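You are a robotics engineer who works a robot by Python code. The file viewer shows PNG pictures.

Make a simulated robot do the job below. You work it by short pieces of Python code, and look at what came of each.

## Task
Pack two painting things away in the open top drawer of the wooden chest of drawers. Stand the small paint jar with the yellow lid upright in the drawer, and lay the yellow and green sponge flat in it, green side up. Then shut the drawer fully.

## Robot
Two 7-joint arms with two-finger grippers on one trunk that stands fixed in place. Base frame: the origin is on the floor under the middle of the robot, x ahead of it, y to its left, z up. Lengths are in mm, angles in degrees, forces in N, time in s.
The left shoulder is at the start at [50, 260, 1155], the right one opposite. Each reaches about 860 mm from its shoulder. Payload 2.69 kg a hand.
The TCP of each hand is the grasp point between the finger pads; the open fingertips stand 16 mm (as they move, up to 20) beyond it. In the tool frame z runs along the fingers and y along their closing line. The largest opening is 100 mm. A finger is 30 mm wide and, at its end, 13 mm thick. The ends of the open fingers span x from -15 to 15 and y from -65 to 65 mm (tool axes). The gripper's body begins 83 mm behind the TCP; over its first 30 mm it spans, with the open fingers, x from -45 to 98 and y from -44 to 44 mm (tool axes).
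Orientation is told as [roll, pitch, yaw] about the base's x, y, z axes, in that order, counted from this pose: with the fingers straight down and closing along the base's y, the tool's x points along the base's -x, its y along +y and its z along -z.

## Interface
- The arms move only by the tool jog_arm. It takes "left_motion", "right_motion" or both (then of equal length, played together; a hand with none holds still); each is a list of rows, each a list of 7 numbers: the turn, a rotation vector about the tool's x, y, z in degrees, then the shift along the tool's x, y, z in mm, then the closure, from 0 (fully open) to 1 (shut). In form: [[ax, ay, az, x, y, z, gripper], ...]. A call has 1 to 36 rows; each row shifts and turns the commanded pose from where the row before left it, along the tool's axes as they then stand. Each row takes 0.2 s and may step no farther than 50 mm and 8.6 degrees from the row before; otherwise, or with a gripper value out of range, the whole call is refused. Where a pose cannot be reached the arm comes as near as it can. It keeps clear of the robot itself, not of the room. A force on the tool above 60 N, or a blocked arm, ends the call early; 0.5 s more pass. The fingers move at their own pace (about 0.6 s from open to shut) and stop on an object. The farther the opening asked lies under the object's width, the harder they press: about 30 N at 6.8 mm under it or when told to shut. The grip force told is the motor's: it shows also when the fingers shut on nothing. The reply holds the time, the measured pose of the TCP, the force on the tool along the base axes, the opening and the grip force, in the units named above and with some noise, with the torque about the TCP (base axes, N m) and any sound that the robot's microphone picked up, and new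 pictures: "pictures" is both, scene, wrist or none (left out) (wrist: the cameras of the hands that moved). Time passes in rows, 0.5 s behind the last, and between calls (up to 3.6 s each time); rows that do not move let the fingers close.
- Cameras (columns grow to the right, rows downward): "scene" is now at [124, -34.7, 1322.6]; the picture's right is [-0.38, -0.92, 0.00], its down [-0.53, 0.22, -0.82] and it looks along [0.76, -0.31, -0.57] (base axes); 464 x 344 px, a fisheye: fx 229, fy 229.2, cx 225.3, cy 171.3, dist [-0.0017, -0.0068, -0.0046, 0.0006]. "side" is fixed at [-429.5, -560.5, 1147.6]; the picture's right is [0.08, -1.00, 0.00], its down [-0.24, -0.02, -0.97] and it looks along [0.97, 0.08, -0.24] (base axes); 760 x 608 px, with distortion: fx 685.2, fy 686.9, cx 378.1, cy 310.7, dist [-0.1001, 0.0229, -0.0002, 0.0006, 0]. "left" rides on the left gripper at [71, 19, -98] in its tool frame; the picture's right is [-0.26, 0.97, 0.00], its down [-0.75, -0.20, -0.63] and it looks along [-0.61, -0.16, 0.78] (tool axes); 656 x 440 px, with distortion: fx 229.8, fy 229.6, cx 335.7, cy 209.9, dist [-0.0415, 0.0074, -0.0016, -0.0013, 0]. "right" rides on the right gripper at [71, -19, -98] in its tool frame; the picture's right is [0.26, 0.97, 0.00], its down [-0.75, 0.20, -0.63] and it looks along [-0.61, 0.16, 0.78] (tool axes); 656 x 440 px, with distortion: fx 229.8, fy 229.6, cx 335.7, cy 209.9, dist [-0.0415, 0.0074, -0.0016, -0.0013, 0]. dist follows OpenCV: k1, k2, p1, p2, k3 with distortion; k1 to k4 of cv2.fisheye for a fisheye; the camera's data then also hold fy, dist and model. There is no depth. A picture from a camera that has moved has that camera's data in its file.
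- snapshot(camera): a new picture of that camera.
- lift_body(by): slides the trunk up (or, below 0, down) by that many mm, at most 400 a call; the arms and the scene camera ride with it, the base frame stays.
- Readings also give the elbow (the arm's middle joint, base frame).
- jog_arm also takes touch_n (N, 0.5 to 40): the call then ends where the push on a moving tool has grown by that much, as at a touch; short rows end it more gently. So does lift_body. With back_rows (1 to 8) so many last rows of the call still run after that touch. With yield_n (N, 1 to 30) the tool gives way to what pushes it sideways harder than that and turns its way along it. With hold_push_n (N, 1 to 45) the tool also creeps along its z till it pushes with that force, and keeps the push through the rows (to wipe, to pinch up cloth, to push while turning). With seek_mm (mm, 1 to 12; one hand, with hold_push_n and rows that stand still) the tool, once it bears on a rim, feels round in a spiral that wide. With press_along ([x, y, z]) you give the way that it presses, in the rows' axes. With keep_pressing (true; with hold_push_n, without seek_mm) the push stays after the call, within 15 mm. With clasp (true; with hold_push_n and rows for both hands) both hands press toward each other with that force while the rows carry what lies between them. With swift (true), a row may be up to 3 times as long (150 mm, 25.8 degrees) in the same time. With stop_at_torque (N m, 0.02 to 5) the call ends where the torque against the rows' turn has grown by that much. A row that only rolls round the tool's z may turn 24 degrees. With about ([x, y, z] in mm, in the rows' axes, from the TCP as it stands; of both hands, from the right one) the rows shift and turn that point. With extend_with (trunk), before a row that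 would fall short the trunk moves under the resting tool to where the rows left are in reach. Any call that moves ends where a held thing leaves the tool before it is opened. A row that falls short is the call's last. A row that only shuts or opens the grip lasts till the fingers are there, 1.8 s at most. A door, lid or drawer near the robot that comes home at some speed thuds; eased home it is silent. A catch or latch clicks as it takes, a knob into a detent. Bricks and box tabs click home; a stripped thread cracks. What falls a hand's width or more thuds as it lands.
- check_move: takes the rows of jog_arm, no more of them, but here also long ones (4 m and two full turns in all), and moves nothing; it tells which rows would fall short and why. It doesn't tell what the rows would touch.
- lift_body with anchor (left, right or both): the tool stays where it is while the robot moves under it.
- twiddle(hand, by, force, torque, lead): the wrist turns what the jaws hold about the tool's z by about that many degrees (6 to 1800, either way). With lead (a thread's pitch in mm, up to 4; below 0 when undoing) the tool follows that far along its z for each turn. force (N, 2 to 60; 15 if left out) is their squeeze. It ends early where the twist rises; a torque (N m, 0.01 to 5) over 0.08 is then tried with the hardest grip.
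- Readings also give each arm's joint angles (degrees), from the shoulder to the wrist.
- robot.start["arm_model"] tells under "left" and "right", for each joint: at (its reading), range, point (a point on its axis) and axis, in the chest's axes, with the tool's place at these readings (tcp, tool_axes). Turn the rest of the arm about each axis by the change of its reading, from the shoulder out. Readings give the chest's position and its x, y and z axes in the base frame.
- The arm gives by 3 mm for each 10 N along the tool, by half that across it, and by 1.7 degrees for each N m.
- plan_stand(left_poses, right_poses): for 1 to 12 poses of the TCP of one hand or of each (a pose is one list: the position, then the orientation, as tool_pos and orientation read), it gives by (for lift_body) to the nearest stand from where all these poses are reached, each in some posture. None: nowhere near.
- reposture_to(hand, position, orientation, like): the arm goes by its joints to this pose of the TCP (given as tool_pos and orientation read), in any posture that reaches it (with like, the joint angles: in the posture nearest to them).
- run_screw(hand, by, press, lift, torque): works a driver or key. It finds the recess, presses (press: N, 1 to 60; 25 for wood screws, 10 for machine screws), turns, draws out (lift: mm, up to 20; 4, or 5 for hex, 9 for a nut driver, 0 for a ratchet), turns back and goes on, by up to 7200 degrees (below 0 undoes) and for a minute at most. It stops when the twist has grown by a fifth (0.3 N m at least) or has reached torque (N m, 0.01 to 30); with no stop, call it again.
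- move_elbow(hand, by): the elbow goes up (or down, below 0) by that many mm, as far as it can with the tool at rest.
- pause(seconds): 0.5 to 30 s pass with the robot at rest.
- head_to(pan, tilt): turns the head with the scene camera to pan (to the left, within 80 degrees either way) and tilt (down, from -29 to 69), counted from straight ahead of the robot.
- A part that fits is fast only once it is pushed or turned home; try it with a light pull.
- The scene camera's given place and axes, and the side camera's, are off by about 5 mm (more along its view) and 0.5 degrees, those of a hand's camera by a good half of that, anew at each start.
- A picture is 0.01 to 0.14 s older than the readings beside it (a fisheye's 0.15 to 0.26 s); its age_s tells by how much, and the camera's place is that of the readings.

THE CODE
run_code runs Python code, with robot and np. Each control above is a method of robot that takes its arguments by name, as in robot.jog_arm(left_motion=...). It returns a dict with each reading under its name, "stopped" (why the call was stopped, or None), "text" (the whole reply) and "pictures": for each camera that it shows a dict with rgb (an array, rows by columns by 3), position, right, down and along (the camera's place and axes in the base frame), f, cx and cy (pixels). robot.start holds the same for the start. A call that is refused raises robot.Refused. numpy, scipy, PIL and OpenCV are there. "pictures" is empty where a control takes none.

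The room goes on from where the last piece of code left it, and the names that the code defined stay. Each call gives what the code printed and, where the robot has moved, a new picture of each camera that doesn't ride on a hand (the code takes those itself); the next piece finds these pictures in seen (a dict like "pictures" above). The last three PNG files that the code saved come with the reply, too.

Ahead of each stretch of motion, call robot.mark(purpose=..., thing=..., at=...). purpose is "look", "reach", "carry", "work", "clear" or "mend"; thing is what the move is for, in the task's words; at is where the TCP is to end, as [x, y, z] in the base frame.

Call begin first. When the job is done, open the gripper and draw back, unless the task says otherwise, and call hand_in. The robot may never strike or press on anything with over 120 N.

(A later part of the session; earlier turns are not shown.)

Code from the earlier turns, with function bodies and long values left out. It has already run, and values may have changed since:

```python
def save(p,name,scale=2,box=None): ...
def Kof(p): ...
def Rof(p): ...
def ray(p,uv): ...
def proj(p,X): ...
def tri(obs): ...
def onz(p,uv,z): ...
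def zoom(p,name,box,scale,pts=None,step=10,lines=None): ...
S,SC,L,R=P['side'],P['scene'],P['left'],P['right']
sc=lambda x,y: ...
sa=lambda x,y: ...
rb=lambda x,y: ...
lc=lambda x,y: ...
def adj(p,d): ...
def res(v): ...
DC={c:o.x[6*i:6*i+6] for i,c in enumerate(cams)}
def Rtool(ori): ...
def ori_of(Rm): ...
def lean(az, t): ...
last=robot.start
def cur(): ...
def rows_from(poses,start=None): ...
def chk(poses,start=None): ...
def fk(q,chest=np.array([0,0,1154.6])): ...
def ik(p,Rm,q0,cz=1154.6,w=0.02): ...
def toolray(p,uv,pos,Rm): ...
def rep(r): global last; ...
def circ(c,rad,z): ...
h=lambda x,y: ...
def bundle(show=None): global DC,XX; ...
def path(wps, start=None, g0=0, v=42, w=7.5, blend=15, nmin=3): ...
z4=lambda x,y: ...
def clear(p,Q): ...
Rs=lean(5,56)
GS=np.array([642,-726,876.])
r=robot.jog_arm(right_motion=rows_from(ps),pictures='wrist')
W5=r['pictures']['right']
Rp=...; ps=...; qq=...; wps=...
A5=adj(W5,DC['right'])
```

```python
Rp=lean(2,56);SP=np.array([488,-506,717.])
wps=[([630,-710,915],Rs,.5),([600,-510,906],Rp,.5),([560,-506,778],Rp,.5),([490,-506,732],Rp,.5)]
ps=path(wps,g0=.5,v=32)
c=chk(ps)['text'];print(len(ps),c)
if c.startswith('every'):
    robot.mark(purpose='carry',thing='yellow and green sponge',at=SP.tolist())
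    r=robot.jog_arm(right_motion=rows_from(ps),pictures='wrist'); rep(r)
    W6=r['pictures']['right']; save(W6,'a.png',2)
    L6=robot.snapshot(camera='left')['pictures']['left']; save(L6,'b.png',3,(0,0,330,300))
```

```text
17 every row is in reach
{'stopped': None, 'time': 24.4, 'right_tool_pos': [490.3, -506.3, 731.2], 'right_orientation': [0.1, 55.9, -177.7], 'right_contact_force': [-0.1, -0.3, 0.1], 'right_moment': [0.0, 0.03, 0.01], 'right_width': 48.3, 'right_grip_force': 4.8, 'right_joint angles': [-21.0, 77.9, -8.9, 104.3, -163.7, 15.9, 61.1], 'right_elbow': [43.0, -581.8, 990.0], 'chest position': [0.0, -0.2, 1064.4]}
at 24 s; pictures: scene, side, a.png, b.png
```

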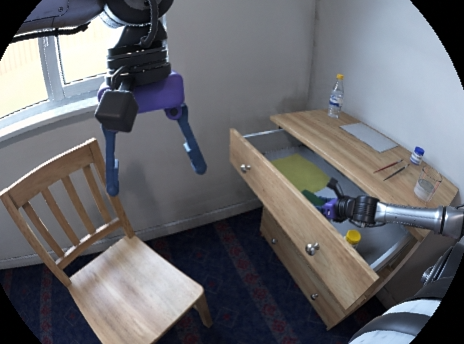

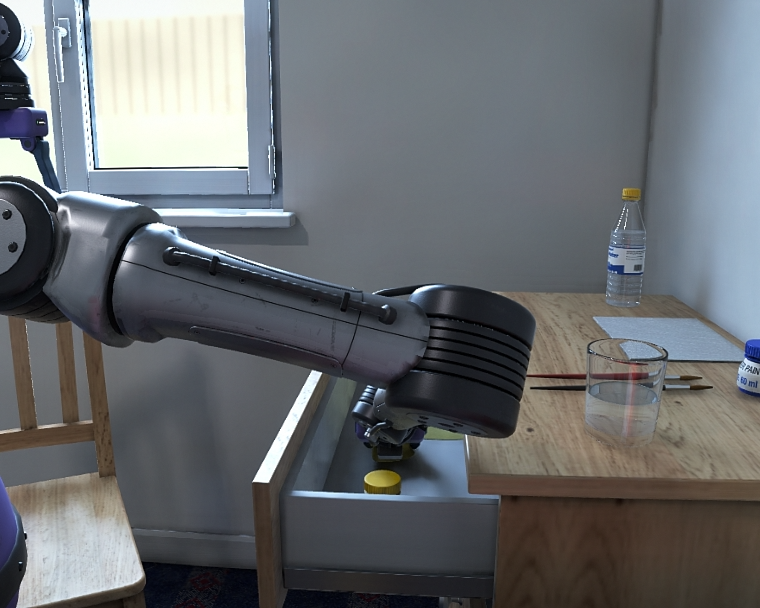

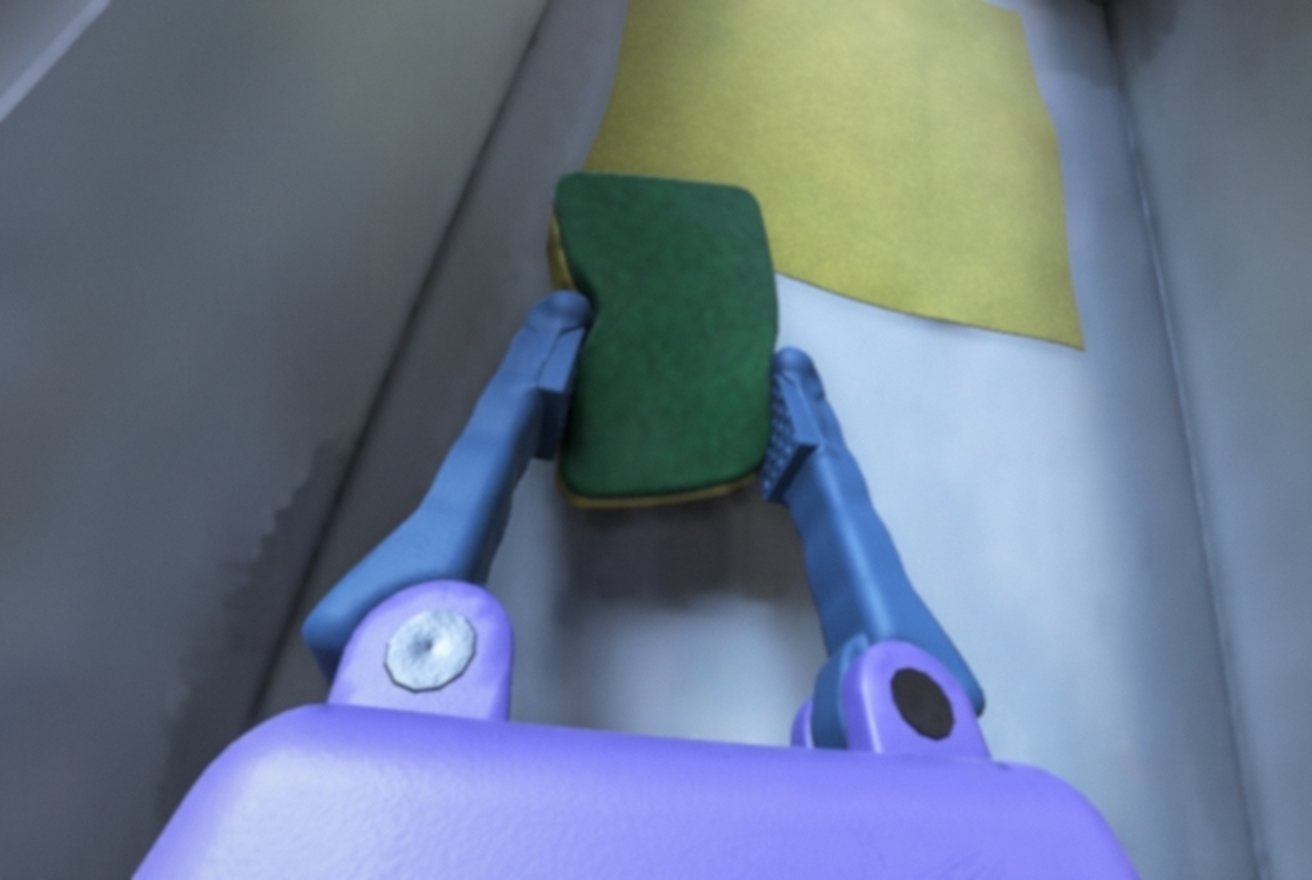

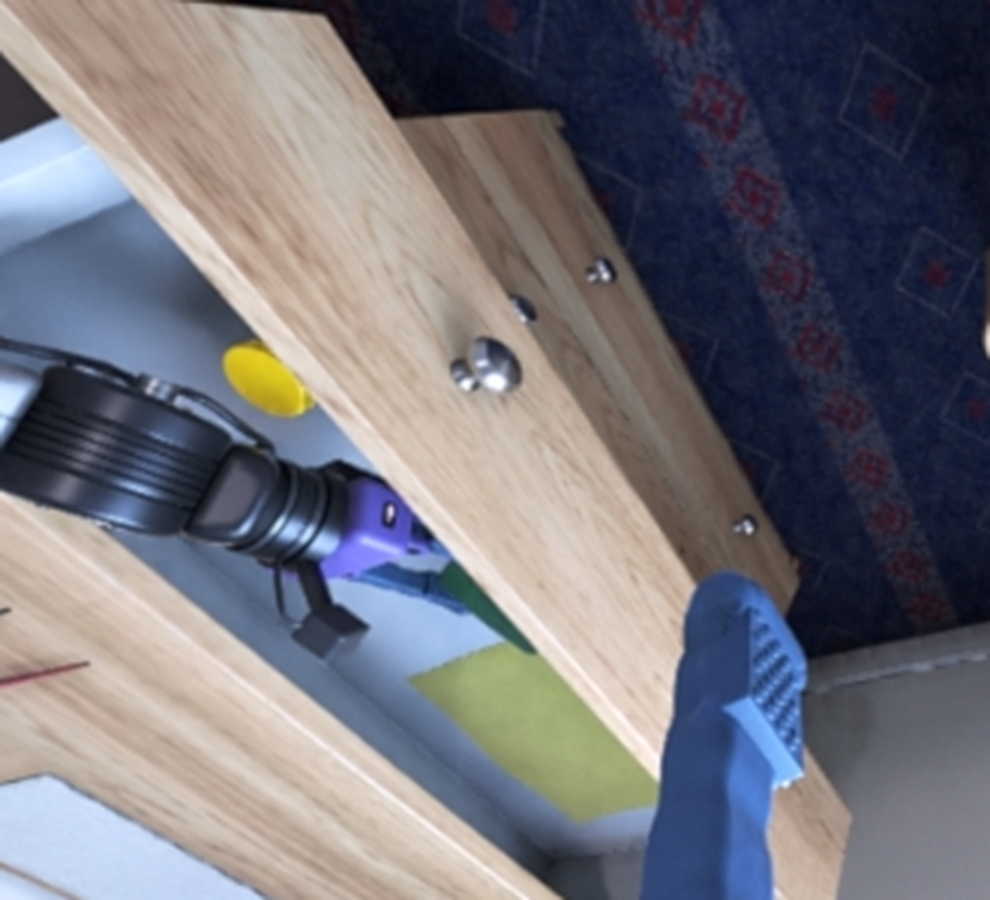

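```python
SP=np.array([488,-506.5,717.])
ps=path([(SP,Rp,.5)],g0=.5,v=7)
robot.mark(purpose='carry',thing='yellow and green sponge',at=SP.tolist())
r=robot.jog_arm(right_motion=rows_from(ps),touch_n=4); rep(r)
if abs(r['right_tool_pos'][2]-717)<3.5:
    robot.mark(purpose='clear',thing='yellow and green sponge',at=SP.tolist())
    r=robot.jog_arm(right_motion=[[0,0,0,0,0,0,0.12]],pictures='wrist'); rep(r)
    W7=r['pictures']['right']; save(W7,'a.png',2)
AL,AS=adj(L,DC['left']),adj(SC,DC['scene'])
print('low knobs',tri([(AL,lc(843,342)),(AS,sc(491,1166))]),tri([(AL,lc(1015,666)),(AS,sc(306,900))]))
o_,d_=ray(adj(S,DC['side']),sa(1080,870));print('carcass front',o_+d_*(160-o_[0])/d_[0])
Rq=lean(-60,50)
wps=[([490,-507,775],Rp,.12),([520,-485,880],lean(-8,52),.7),([520,-345,875],lean(-52,50),.97),([520,-350,778],Rq,.97)]
ps=path(wps,g0=.12,v=34,w=7)
print(len(ps),chk(ps+[([520,-595,778],Rq,.97),([520,-500,850],Rq,0)])['text'])
qq=np.array(last['right_joint angles'])
for i,(p,Q,g) in enumerate(path(wps+[([520,-590,778],Rq,.97)],g0=.5,v=10,w=2)):
    qq,e=ik(p,Q,qq,1065)
    if i%4==0: pts=fk(qq,np.array([0,0,1065]))[2];print(p.round(),qq.round(),round(e,1),pts[3].round(),pts[5].round())
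```

```text
{'stopped': None, 'time': 25.6, 'right_tool_pos': [487.4, -506.9, 717.5], 'right_orientation': [0.5, 56.3, -177.8], 'right_contact_force': [-0.6, 0.0, 0.7], 'right_moment': [0.02, 0.0, 0.0], 'right_width': 48.5, 'right_grip_force': 4.7, 'right_joint angles': [-21.1, 72.3, -6.8, 103.1, -159.9, 16.7, 52.0], 'right_elbow': [34.1, -576.0, 961.7], 'chest position': [-0.2, -0.2, 1065.5]}
{'stopped': None, 'time': 26.4, 'right_tool_pos': [487.3, -506.7, 716.4], 'right_orientation': [0.1, 55.9, -178.2], 'right_contact_force': [-0.1, -0.5, 0.2], 'right_mean force': [-0.04, 0.15, 0.85], 'right_moment': [-0.03, 0.0, 0.01], 'right_width': 88.4, 'right_grip_force': 0.1, 'right_joint angles': [-20.7, 72.8, -7.5, 103.0, -159.2, 16.7, 52.0], 'right_elbow': [31.7, -574.1, 964.3], 'chest position': [-0.1, -0.3, 1065.3]}
low knobs (array([ 343.3, -571.8,  208.1]), [[0.1, -0.1], [0.0, -0.0]]) (array([ 723.1, -560.1,  231.6]), [[0.3, -0.3], [0.2, -0.3]])
carcass front [ 160.         -628.35856168  819.57390592]
17 right hand would fall short: row 15, 16, 17, 18 (row 15: joint 1, 2 at its end (1 is at the shoulder); short by 17.0 mm and 1.0 degrees; another posture of the arm reaches the last pose; with extend_with the robot looks for a place from which the rows are in reach)
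[ 487. -507.  719.] [ -21.   73.   -7.  103. -159.   17.   52.] 0.0 [  33. -575.  966.] [ 318. -512.  834.]
[ 489. -507.  756.] [ -31.   79.    3.  107. -156.   18.   55.] 0.0 [  35. -584. 1001.] [ 320. -512.  871.]
[ 496. -503.  795.] [ -40.   82.   17.  111. -149.   24.   53.] 0.0 [  38. -587. 1020.] [ 327. -503.  912.]
[ 506. -495.  833.] [ -39.   84.   22.  115. -144.   33.   54.] 0.0 [  49. -589. 1034.] [ 341. -485.  954.]
[ 517. -486.  868.] [ -37.   89.   24.  117. -139.   40.   58.] 0.0 [  67. -590. 1057.] [ 356. -466.  993.]
[ 520. -466.  879.] [ -40.   98.   25.  120. -145.   48.   76.] 0.0 [  99. -585. 1096.] [ 364. -427. 1006.]
[ 520. -441.  878.] [ -47.  108.   29.  122. -147.   57.   94.] 0.0 [ 143. -571. 1129.] [ 371. -381. 1006.]
[ 520. -415.  878.] [ -52.  118.   34.  123. -144.   67.  107.] 0.0 [ 189. -548. 1151.] [ 382. -336. 1007.]
[ 520. -390.  877.] [ -57.  126.   38.  122. -138.   76.  117.] 0.0 [ 231. -519. 1164.] [ 395. -293. 1007.]
[ 520. -365.  876.] [ -61.  134.   43.  119. -130.   83.  125.] 0.0 [ 266. -487. 1170.] [ 410. -251. 1007.]
[ 520. -347.  863.] [ -65.  140.   45.  115. -125.   88.  132.] 0.0 [ 294. -460. 1165.] [ 425. -222.  995.]
[ 520. -348.  826.] [ -66.  147.   39.  111. -123.   83.  140.] 0.0 [ 315. -431. 1166.] [ 432. -217.  957.]
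[ 520. -352.  789.] [ -66.  147.   34.  111. -123.   76.  144.] 17.6 [ 315. -430. 1165.] [ 431. -236.  938.]
[ 520. -382.  778.] [ -66.  147.   29.  109. -124.   73.  145.] 12.1 [ 315. -432. 1164.] [ 436. -259.  922.]
[ 520. -422.  778.] [ -66.  146.   25.  106. -126.   72.  145.] 0.0 [ 313. -436. 1162.] [ 441. -286.  910.]
[ 520. -462.  778.] [ -64.  142.   22.  105. -129.   68.  142.] 0.0 [ 296. -458. 1163.] [ 441. -326.  910.]
[ 520. -502.  778.] [ -62.  138.   19.  103. -131.   64.  139.] 0.0 [ 279. -477. 1163.] [ 441. -366.  910.]
[ 520. -542.  778.] [ -61.  134.   16.  101. -133.   60.  136.] 0.0 [ 263. -494. 1161.] [ 441. -406.  910.]
[ 520. -582.  778.] [ -60.  131.   13.   97. -135.   56.  133.] 0.0 [ 248. -508. 1158.] [ 441. -446.  910.]
at 26 s; pictures: scene, side, a.png
```

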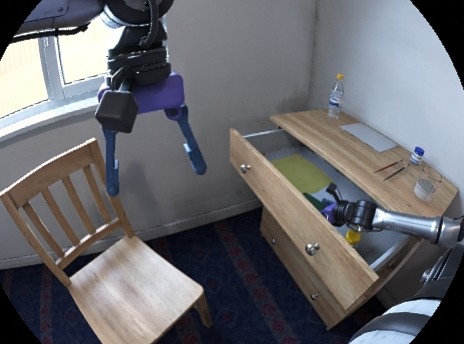

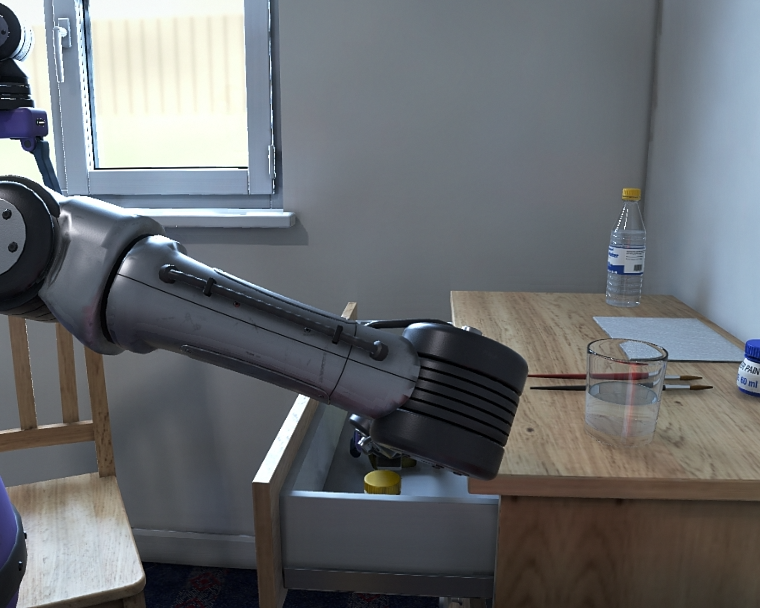

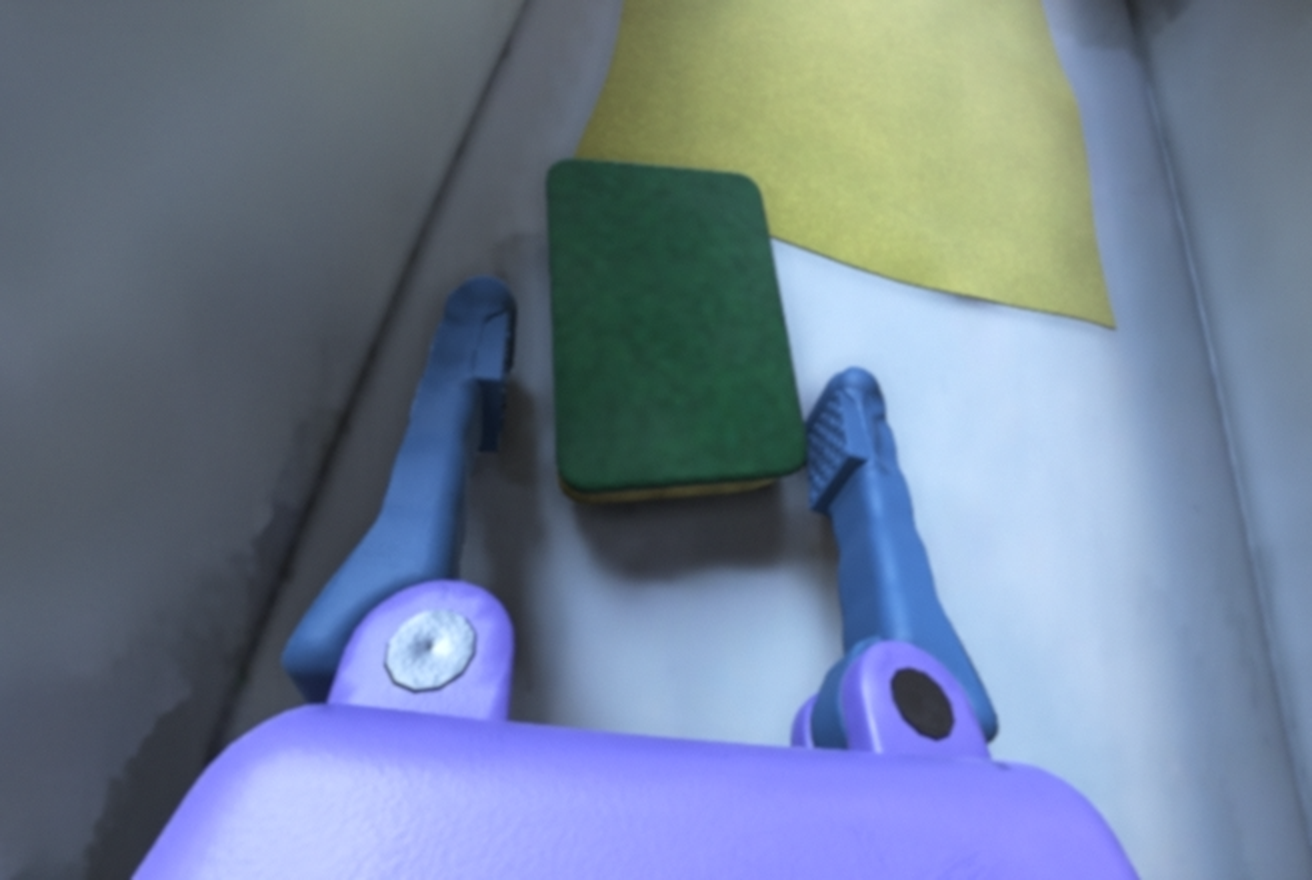

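```python
for nm,Rq,wps in [
 ('a',lean(-55,48),lambda Rq:[([505,-503,765],Rp,.12),([575,-485,870],lean(0,52),.7),([580,-345,872],lean(-42,48),.97),([565,-350,778],Rq,.97)]),
 ('b',lean(-50,45),lambda Rq:[([503,-503,762],Rp,.12),([570,-490,815],lean(2,52),.5),([585,-465,872],lean(-2,47),.85),([575,-345,872],lean(-38,45),.97),([560,-350,778],Rq,.97)]),
 ('c',lean(-55,48),lambda Rq:[([488,-507,775],Rp,.12),([475,-485,878],lean(-8,52),.7),([460,-345,875],lean(-47,48),.97),([460,-350,778],Rq,.97)]),
 ]:
    w_=wps(Rq);ps=path(w_,g0=.12,v=34,w=7);x=w_[-1][0][0]
    print(nm,len(ps),chk(ps+[([x,-595,778],Rq,.97),([x,-500,850],Rq,0)])['text'])
    qq=np.array(last['right_joint angles'])
    for i,(p,Q,g) in enumerate(path(w_+[([x,-590,778],Rq,.97)],g0=.5,v=10,w=2)):
        qq,e=ik(p,Q,qq,1065)
        if i%5==0: pts=fk(qq,np.array([0,0,1065]))[2];print(p.round(),qq.round(),round(e,1),pts[3].round(),pts[5].round())
```

```text
a 17 every row is in reach
[ 488. -507.  719.] [ -21.   73.   -7.  103. -159.   17.   52.] 0.0 [  33. -575.  966.] [ 318. -512.  834.]
[ 505. -503.  763.] [ -19.   80.   -7.  106. -154.   19.   54.] 0.0 [  49. -584. 1000.] [ 336. -509.  877.]
[ 531. -496.  804.] [  -2.   81.  -16.  107. -139.   27.   43.] 0.0 [  67. -585. 1008.] [ 364. -500.  923.]
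[ 559. -489.  845.] [  13.   76.  -19.  105. -129.   39.   31.] 0.0 [  87. -579.  986.] [ 395. -491.  969.]
[ 575. -471.  870.] [  23.   69.  -21.  106. -134.   53.   34.] 0.0 [ 115. -567.  959.] [ 415. -461.  997.]
[ 577. -439.  871.] [  28.   61.  -24.  110. -148.   68.   47.] 0.0 [ 145. -544.  925.] [ 423. -401. 1001.]
[ 578. -406.  871.] [  34.   52.  -29.  112. -158.   83.   56.] 0.0 [ 183. -513.  899.] [ 434. -343. 1004.]
[ 579. -372.  872.] [  43.   46.  -39.  110. -164.   95.   67.] 0.0 [ 224. -488.  900.] [ 451. -287. 1007.]
[ 578. -347.  861.] [  52.   43.  -52.  106. -164.  104.   80.] 0.0 [ 257. -471.  917.] [ 467. -243.  998.]
[ 571. -348.  815.] [  53.   42.  -61.  102. -164.  103.   92.] 0.0 [ 260. -469.  919.] [ 473. -231.  952.]
[ 565. -364.  780.] [  52.   43.  -65.   99. -164.  102.   99.] 0.0 [ 256. -471.  917.] [ 478. -240.  917.]
[ 565. -413.  778.] [  51.   49.  -64.   99. -162.   96.   97.] 0.0 [ 235. -497.  928.] [ 478. -288.  915.]
[ 565. -462.  778.] [  50.   55.  -62.   97. -160.   90.   94.] 0.0 [ 214. -519.  941.] [ 478. -338.  915.]
[ 565. -512.  778.] [  49.   59.  -61.   94. -158.   83.   92.] 0.0 [ 196. -535.  953.] [ 478. -387.  915.]
[ 565. -562.  778.] [  49.   63.  -60.   90. -156.   76.   88.] 0.0 [ 180. -547.  964.] [ 478. -437.  915.]
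b 17 every row is in reach
[ 488. -507.  719.] [ -21.   73.   -7.  103. -159.   17.   52.] 0.0 [  33. -575.  966.] [ 318. -512.  834.]
[ 506. -502.  761.] [ -17.   79.   -8.  106. -153.   19.   53.] 0.0 [  50. -584.  998.] [ 337. -508.  876.]
[ 543. -495.  793.] [   5.   77.  -21.  104. -135.   28.   35.] 0.0 [  76. -580.  987.] [ 378. -501.  915.]
[ 573. -484.  828.] [  19.   72.  -24.  102. -128.   42.   27.] 0.0 [ 104. -571.  966.] [ 414. -487.  958.]
[ 583. -463.  867.] [  30.   67.  -26.  103. -129.   58.   29.] 0.0 [ 134. -561.  956.] [ 433. -458. 1007.]
[ 582. -432.  872.] [  34.   60.  -28.  108. -142.   71.   44.] 0.0 [ 160. -543.  933.] [ 437. -401. 1013.]
[ 579. -399.  872.] [  38.   53.  -32.  110. -152.   84.   55.] 0.0 [ 192. -516.  912.] [ 443. -344. 1015.]
[ 577. -366.  872.] [  43.   44.  -36.  110. -161.   97.   64.] 0.0 [ 227. -482.  896.] [ 453. -289. 1016.]
[ 572. -347.  853.] [  46.   41.  -45.  107. -164.  103.   75.] 0.0 [ 246. -468.  899.] [ 462. -253.  998.]
[ 564. -349.  805.] [  48.   43.  -55.  104. -164.  101.   87.] 0.0 [ 245. -472.  903.] [ 465. -243.  949.]
[ 560. -373.  778.] [  47.   45.  -57.  102. -163.   98.   91.] 0.0 [ 235. -483.  906.] [ 467. -262.  923.]
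[ 560. -423.  778.] [  45.   52.  -56.  101. -161.   92.   89.] 0.0 [ 213. -508.  920.] [ 467. -312.  923.]
[ 560. -473.  778.] [  44.   57.  -54.   99. -158.   86.   87.] 0.0 [ 193. -528.  935.] [ 467. -362.  923.]
[ 560. -522.  778.] [  43.   62.  -53.   96. -156.   79.   84.] 0.0 [ 176. -543.  949.] [ 467. -411.  923.]
[ 560. -572.  778.] [  42.   65.  -52.   91. -153.   72.   80.] 0.0 [ 162. -553.  961.] [ 467. -461.  923.]
c 16 right hand would fall short: row 16 (row 16: joint 1, 2 at its end (1 is at the shoulder); short by 7.0 mm and 1.0 degrees; another posture of the arm reaches the last pose; with extend_with the robot looks for a place from which the rows are in reach)
[ 487. -507.  719.] [ -21.   73.   -7.  103. -159.   17.   52.] 0.0 [  33. -575.  966.] [ 318. -512.  834.]
[ 488. -506.  766.] [ -36.   80.   10.  109. -155.   18.   54.] 0.0 [  32. -585. 1008.] [ 318. -512.  881.]
[ 483. -498.  815.] [ -46.   78.   28.  116. -144.   30.   47.] 0.0 [  19. -585. 1011.] [ 316. -493.  934.]
[ 477. -487.  862.] [ -45.   77.   36.  123. -139.   45.   48.] 0.0 [  17. -584. 1010.] [ 315. -469.  987.]
[ 472. -460.  877.] [ -43.   85.   33.  129. -146.   57.   68.] 0.0 [  48. -590. 1039.] [ 318. -419. 1006.]
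[ 468. -424.  877.] [ -48.  101.   33.  133. -149.   68.   94.] 0.0 [ 115. -582. 1101.] [ 325. -358. 1008.]
[ 465. -388.  876.] [ -55.  116.   38.  133. -142.   80.  114.] 0.0 [ 187. -551. 1142.] [ 337. -300. 1010.]
[ 461. -354.  873.] [ -61.  128.   45.  131. -132.   89.  128.] 0.0 [ 245. -510. 1158.] [ 353. -247. 1010.]
[ 460. -347.  836.] [ -66.  135.   43.  127. -130.   90.  138.] 0.0 [ 278. -483. 1151.] [ 363. -230.  973.]
[ 460. -352.  789.] [ -66.  146.   32.  122. -128.   82.  150.] 0.0 [ 312. -436. 1163.] [ 371. -228.  926.]
[ 460. -392.  778.] [ -64.  142.   26.  121. -132.   77.  150.] 0.0 [ 298. -455. 1164.] [ 373. -267.  915.]
[ 460. -442.  778.] [ -60.  136.   20.  120. -137.   72.  146.] 0.0 [ 269. -486. 1168.] [ 373. -317.  915.]
[ 460. -492.  778.] [ -56.  130.   14.  117. -141.   67.  141.] 0.0 [ 239. -511. 1168.] [ 373. -367.  915.]
[ 460. -542.  778.] [ -51.  124.    8.  114. -144.   61.  136.] 0.0 [ 210. -531. 1167.] [ 373. -417.  915.]
[ 460. -588.  778.] [ -47.  121.    2.  109. -146.   55.  131.] 0.0 [ 188. -544. 1165.] [ 373. -463.  915.]
at 26 s; pictures: scene, side
```

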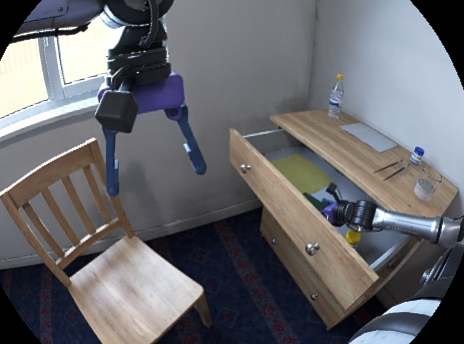

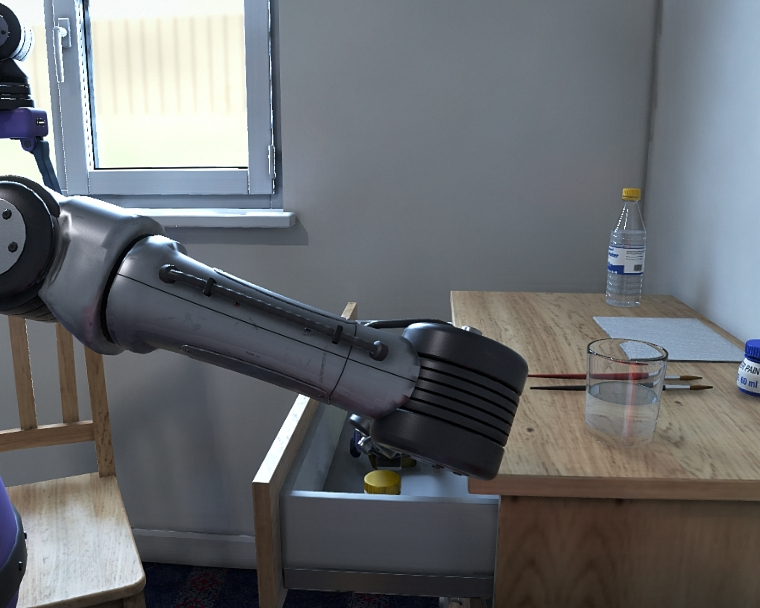

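```python
Rq=lean(-55,48)
w_=[([486,-507,775],Rp,.12),([462,-485,880],lean(-8,52),.7),([440,-343,878],lean(-47,48),.95),([440,-350,788],Rq,.95)]
ps=path(w_,g0=.12,v=34,w=7)
c=chk(ps+[([440,-600,788],Rq,.95),([420,-500,850],Rq,0)])['text'];print(len(ps),c)
c2=chk(ps+[([560,-350,760],Rq,.95)])['text'];print(c2)
for p,Q,g in ps: print(p.round(),round(g,2))
if c.startswith('every') and 'joint 1' in c2:
    robot.mark(purpose='reach',thing='top drawer',at=[440,-350,788])
    r=robot.jog_arm(right_motion=rows_from(ps),pictures='wrist'); rep(r)
    W8=r['pictures']['right']; save(W8,'a.png',2)
    S8=robot.snapshot(camera='side')['pictures']['side']; save(S8,'b.png',4,(230,280,530,530))
```

```text
16 every row is in reach
right hand would fall short: row 17 (row 17: joint 1, 2 at its end (1 is at the shoulder); short by 104.0 mm and 0.0 degrees; another posture of the arm reaches the last pose; with extend_with the robot looks for a place from which the rows are in reach)
[ 487. -507.  725.] 0.12
[ 487. -507.  749.] 0.12
[ 484. -505.  781.] 0.15
[ 477. -499.  812.] 0.33
[ 470. -493.  843.] 0.5
[ 464. -484.  871.] 0.67
[ 459. -465.  880.] 0.74
[ 455. -441.  879.] 0.78
[ 451. -416.  879.] 0.82
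[ 448. -392.  879.] 0.86
[ 444. -368.  878.] 0.91
[ 441. -348.  873.] 0.95
[ 440. -346.  846.] 0.95
[ 440. -348.  814.] 0.95
[ 440. -349.  794.] 0.95
[ 440. -350.  788.] 0.95
{'stopped': None, 'time': 30.1, 'right_tool_pos': [439.7, -350.7, 788.0], 'right_orientation': [-0.2, 48.3, 125.2], 'right_contact_force': [0.1, -0.5, -0.4], 'right_moment': [0.01, 0.0, -0.01], 'right_width': 4.5, 'right_grip_force': 0.1, 'right_joint angles': [-66.4, 145.4, 31.6, 125.2, -128.9, 84.3, 153.4], 'right_elbow': [310.7, -439.8, 1161.2], 'chest position': [-0.5, 1.2, 1064.3]}
at 30 s; pictures: scene, side, a.png, b.png
```

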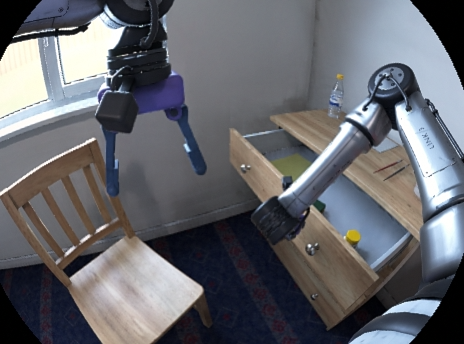

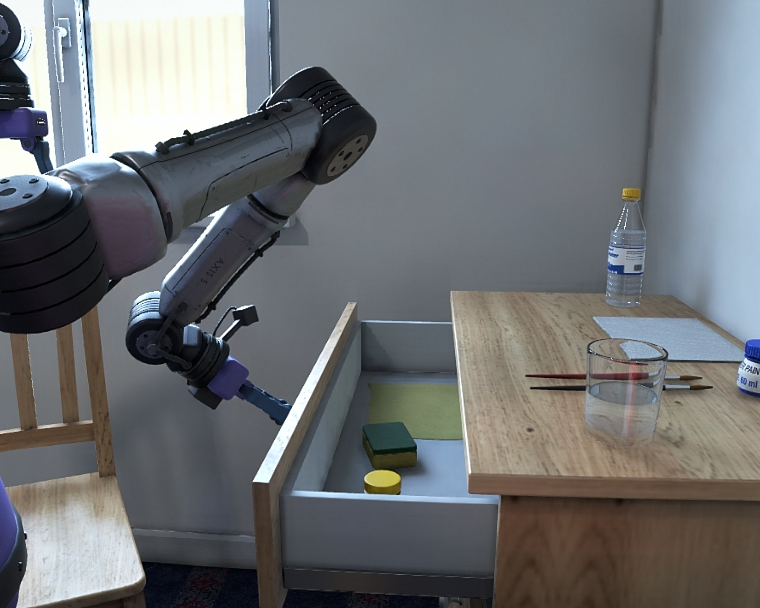

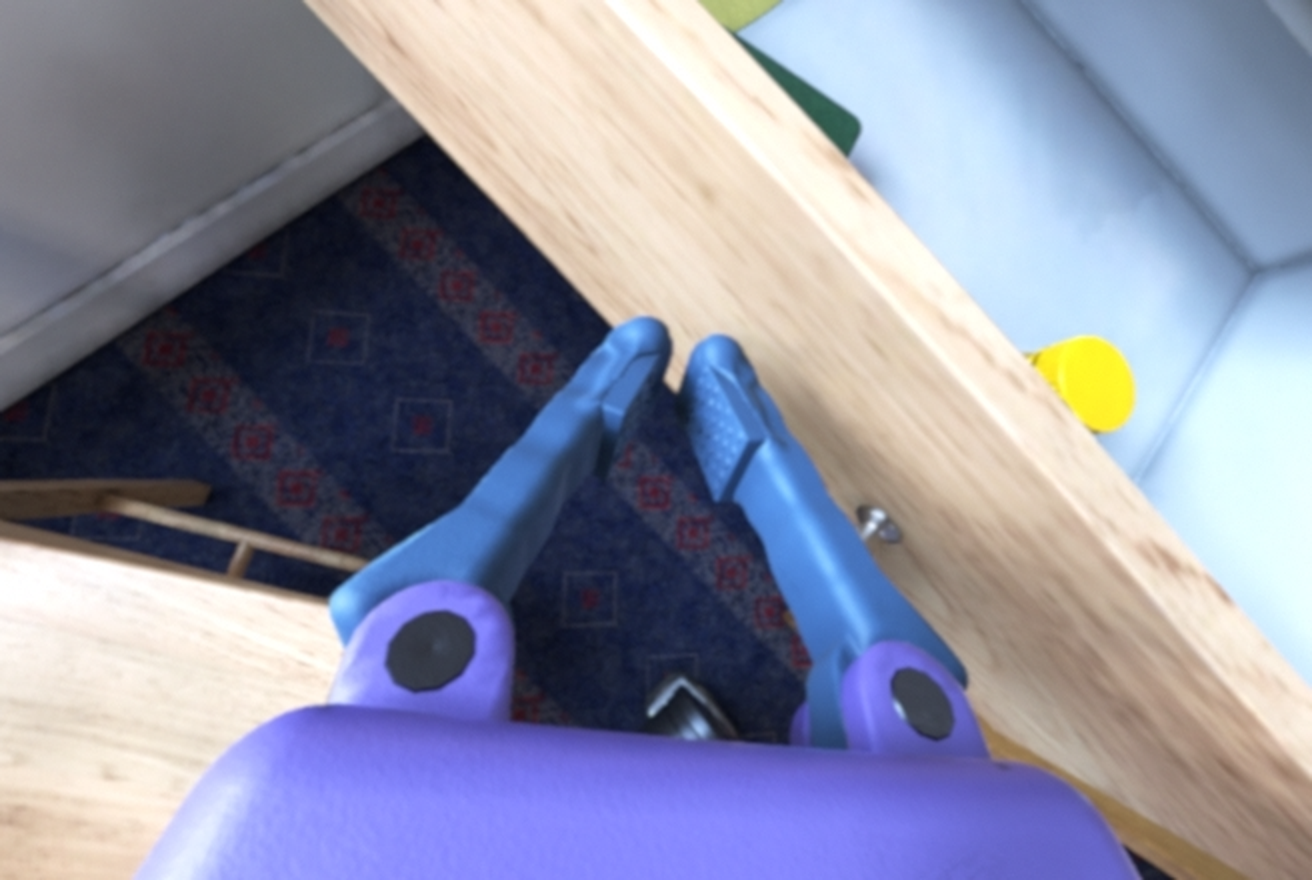

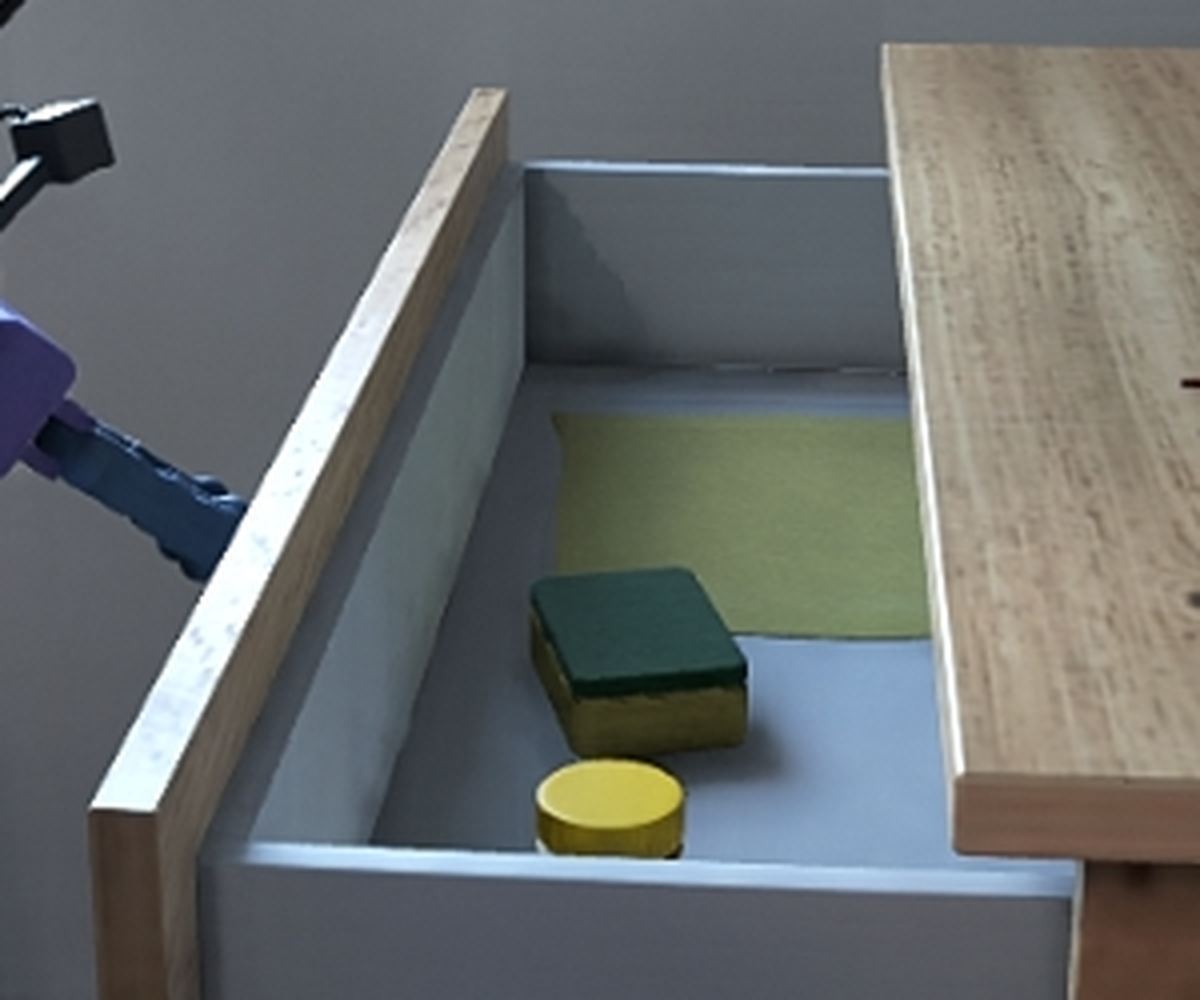

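```python
p,Q=cur()
steps=[8,8,7,8,12,16,19,20,20,20,19,17,14,10,7,6]
ps=[(p-[0,d,0],Q,.95) for d in np.cumsum(steps)]
print(ps[-1][0],chk(ps)['text'])
robot.mark(purpose='work',thing='top drawer',at=[440,-588,788])
r=robot.jog_arm(right_motion=rows_from(ps)); rep(r)
if r['stopped'] is None and np.linalg.norm(r['right_contact_force'])<25:
    p,Q=cur()
    ps=[(p-[0,d,0],Q,.95) for d in np.cumsum([5,5,4,4,3,3,3,3,3,3,3])]
    r=robot.jog_arm(right_motion=rows_from(ps),touch_n=15,pictures='wrist'); rep(r); print(r['text'])
    save(r['pictures']['right'],'a.png',2)
S9=robot.snapshot(camera='side')['pictures']['side']; save(S9,'b.png',4,(330,280,600,608))
```

```text
[ 439.7 -561.7  788. ] every row is in reach
{'stopped': None, 'time': 33.7, 'right_tool_pos': [438.8, -555.9, 788.1], 'right_orientation': [-0.4, 47.9, 125.3], 'right_contact_force': [1.1, 11.7, -2.3], 'right_moment': [0.05, 0.04, -0.05], 'right_width': 3.1, 'right_grip_force': 0.0, 'right_joint angles': [-43.8, 116.4, 3.3, 117.0, -147.6, 62.5, 129.9], 'right_elbow': [165.9, -555.6, 1157.2], 'chest position': [0.3, 1.6, 1066.4]}
{'stopped': None, 'time': 36.3, 'right_tool_pos': [438.1, -588.6, 787.5], 'right_orientation': [-0.6, 47.6, 125.3], 'right_contact_force': [-0.4, 24.4, -2.2], 'right_moment': [0.06, 0.04, -0.09], 'right_width': 1.8, 'right_grip_force': 0.0, 'right_joint angles': [-38.4, 113.8, -2.4, 113.5, -148.1, 57.4, 125.8], 'right_elbow': [147.8, -562.1, 1152.6], 'chest position': [-1.2, 0.5, 1065.2]}
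time: 36.3
left_tool_pos: [375.7, -38.3, 1070.6]
left_orientation: [-0.2, -0.1, 0.0]
left_contact_force: [-0.5, -0.1, -0.2]
left_moment: [-0.02, 0.0, 0.04]
left_width: 100.0
left_grip_force: 0.0
left_joint angles: [139.6, 3.3, -108.9, 89.4, -39.5, 80.7, -107.0]
left_elbow: [266.2, 262.4, 1313.0]
right_tool_pos: [438.1, -588.6, 787.5]
right_orientation: [-0.6, 47.6, 125.3]
right_contact_force: [-0.4, 24.4, -2.2]
right_moment: [0.06, 0.04, -0.09]
right_width: 1.8
right_grip_force: 0.0
right_joint angles: [-38.4, 113.8, -2.4, 113.5, -148.1, 57.4, 125.8]
right_elbow: [147.8, -562.1, 1152.6]
right joints allow a turn about the tool's z of: [60.0, -340.0]
trunk travel left (down, up): [-124.0, 199.0]
chest position: [-1.2, 0.5, 1065.2]
chest axes: [[1.0, 0.0, -0.0001], [0.0, 1.0, -0.0017], [0.0001, 0.0017, 1.0]]
head pan, tilt: [-22.4, 35.0]
heard: click
at 36 s; pictures: scene, side, a.png, b.png
```

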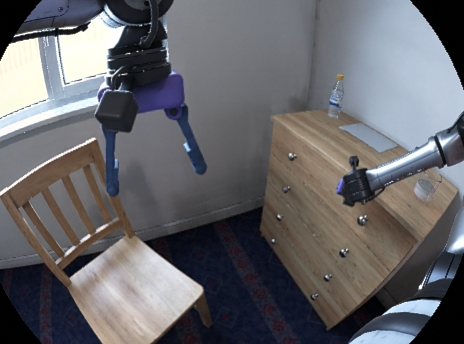

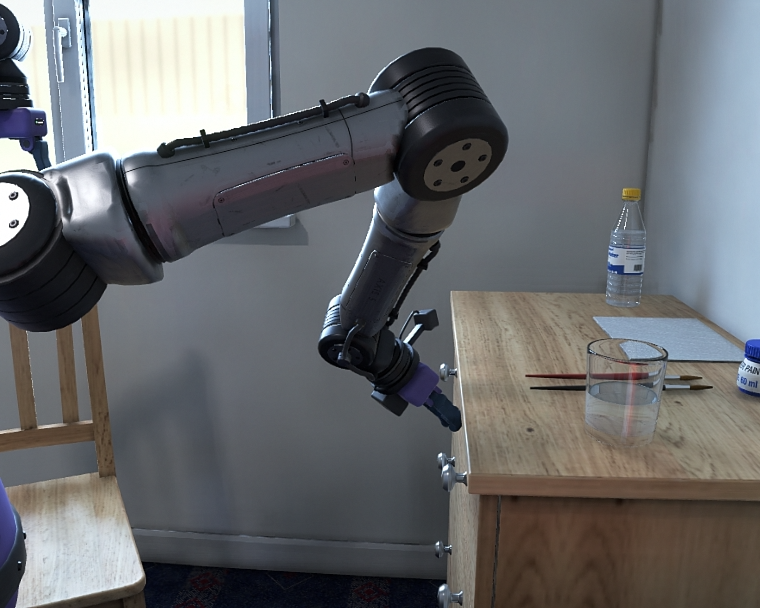

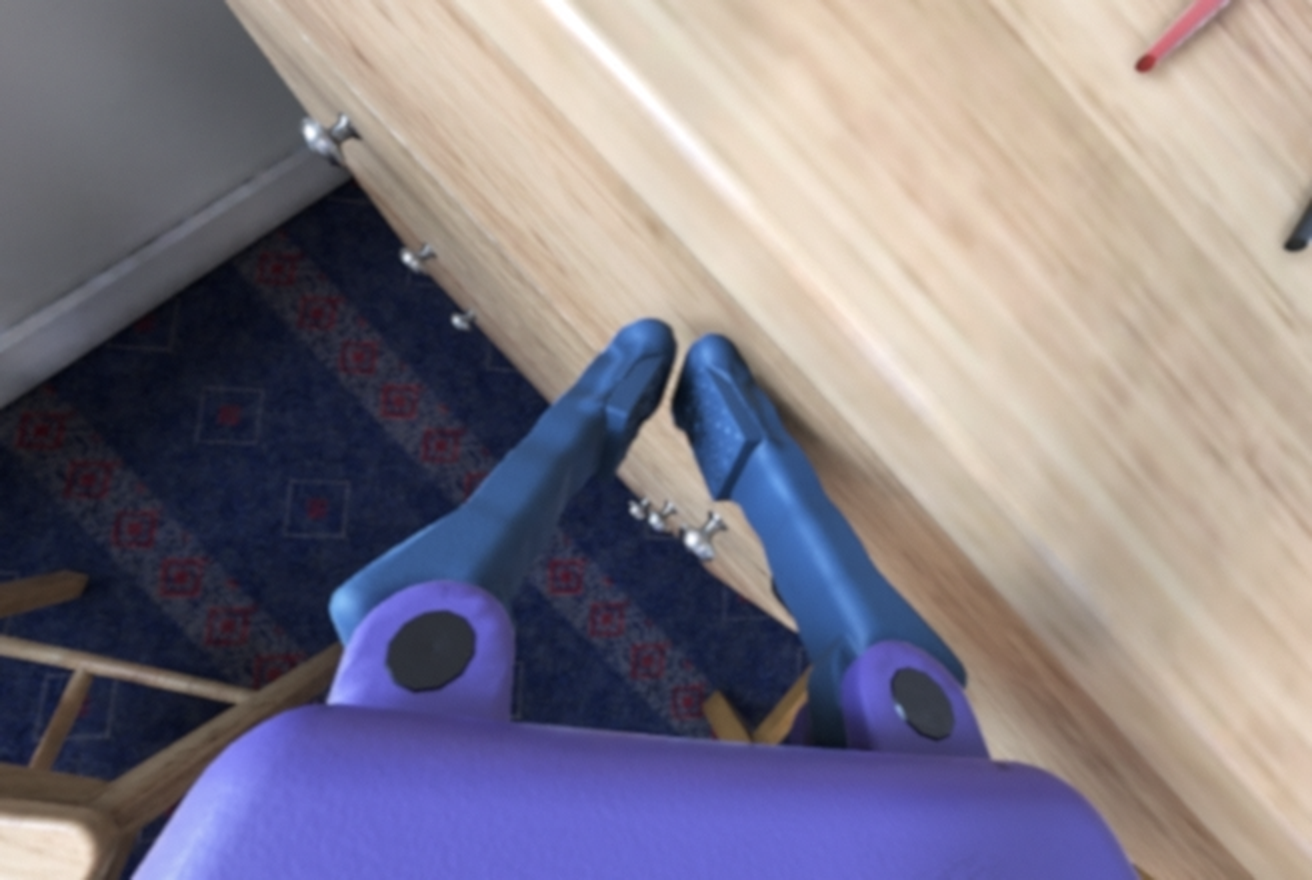

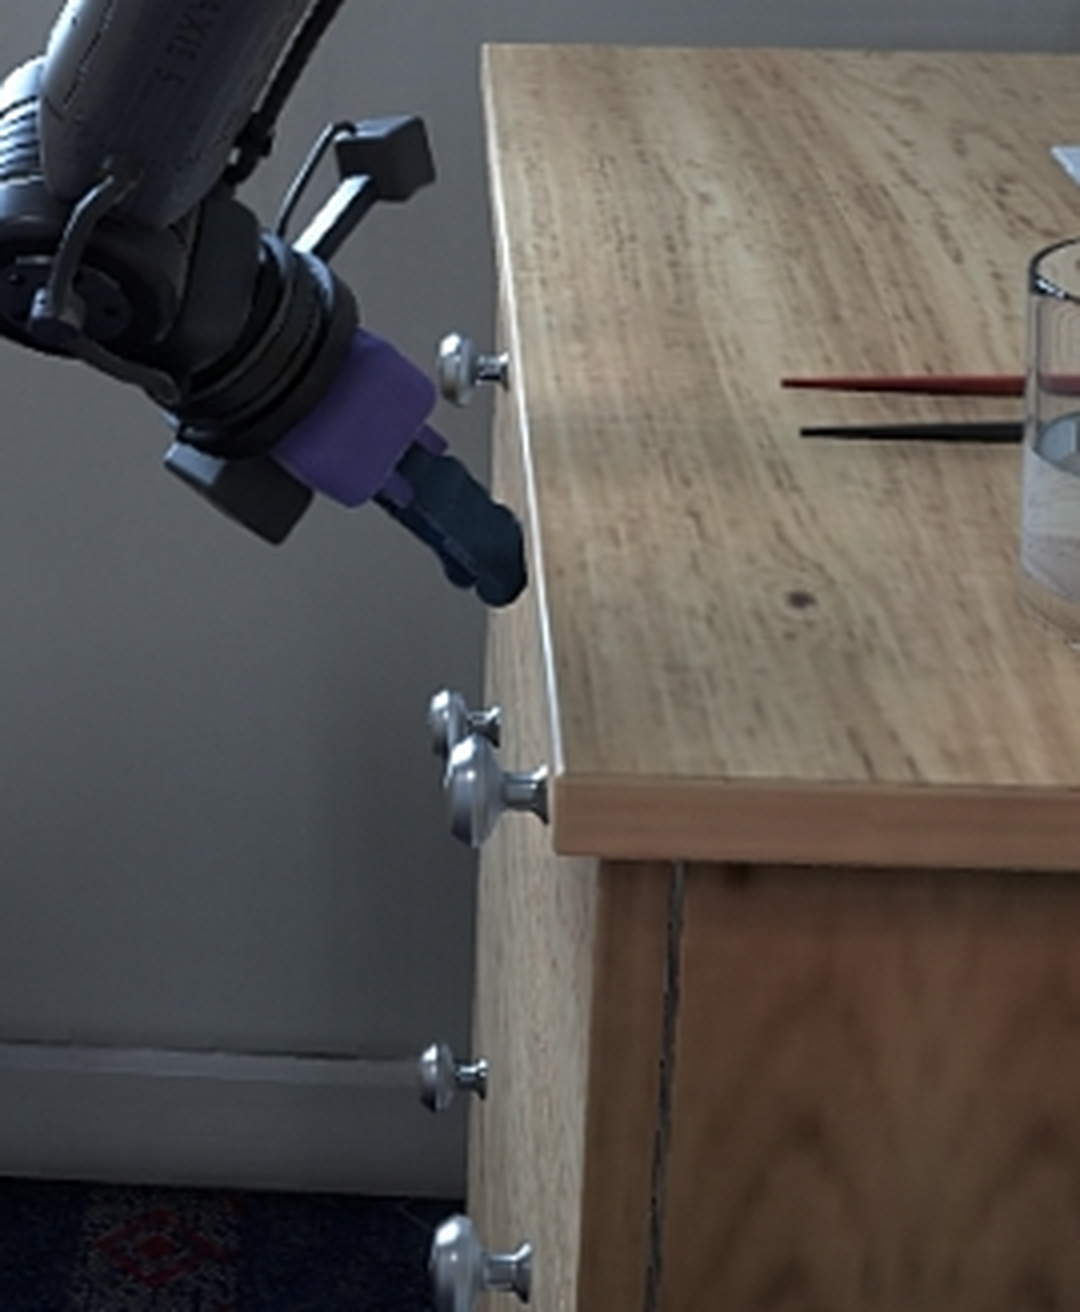

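```python
A9=adj(S9,DC['side']);s9=lambda x,y:(330+x/4-.5,280+y/4-.5)
for nm,uv,x in [('far top',(437,368),748),('far 2',(427,720),748),('far 3',(419,1076),748),('near top',(444,788),348),('near 2',(429,1265),348)]:
    o_,d_=ray(A9,s9(*uv));print(nm,(o_+d_*(x-o_[0])/d_[0]).round(1))
```

```text
far top [ 748.  -576.4  741.7]
far 2 [ 748.  -575.8  567.8]
far 3 [ 748.  -576.4  376.3]
near top [ 348.  -576.   741.3]
near 2 [ 348.  -575.7  565.9]
at 36 s; pictures: none, as the robot has not moved
```

```python
p,Q=cur()
ps=path([([434,-545,796],Q,.95),([415,-465,850],Q,0)],g0=.95,v=32,blend=8)
c=chk(ps)['text'];print(c,len(ps))
if c.startswith('every'):
    robot.mark(purpose='clear',thing='top drawer',at=[415,-465,850])
    r=robot.jog_arm(right_motion=rows_from(ps)); rep(r); print(r.get('heard'))
S10=robot.snapshot(camera='side')['pictures']['side']; save(S10,'b.png',4,(330,280,600,608))
```

```text
every row is in reach 7
{'stopped': None, 'time': 38.0, 'right_tool_pos': [418.1, -474.5, 848.9], 'right_orientation': [-0.2, 48.3, 125.1], 'right_contact_force': [-0.1, -0.1, 0.0], 'right_moment': [0.02, -0.01, 0.0], 'right_width': 99.8, 'right_grip_force': 0.0, 'right_joint angles': [-37.5, 122.6, 8.5, 131.5, -137.4, 75.6, 133.4], 'right_elbow': [177.6, -537.7, 1197.9], 'chest position': [0.1, 0.1, 1065.8]}
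None
at 38 s; pictures: scene, side, b.png
```

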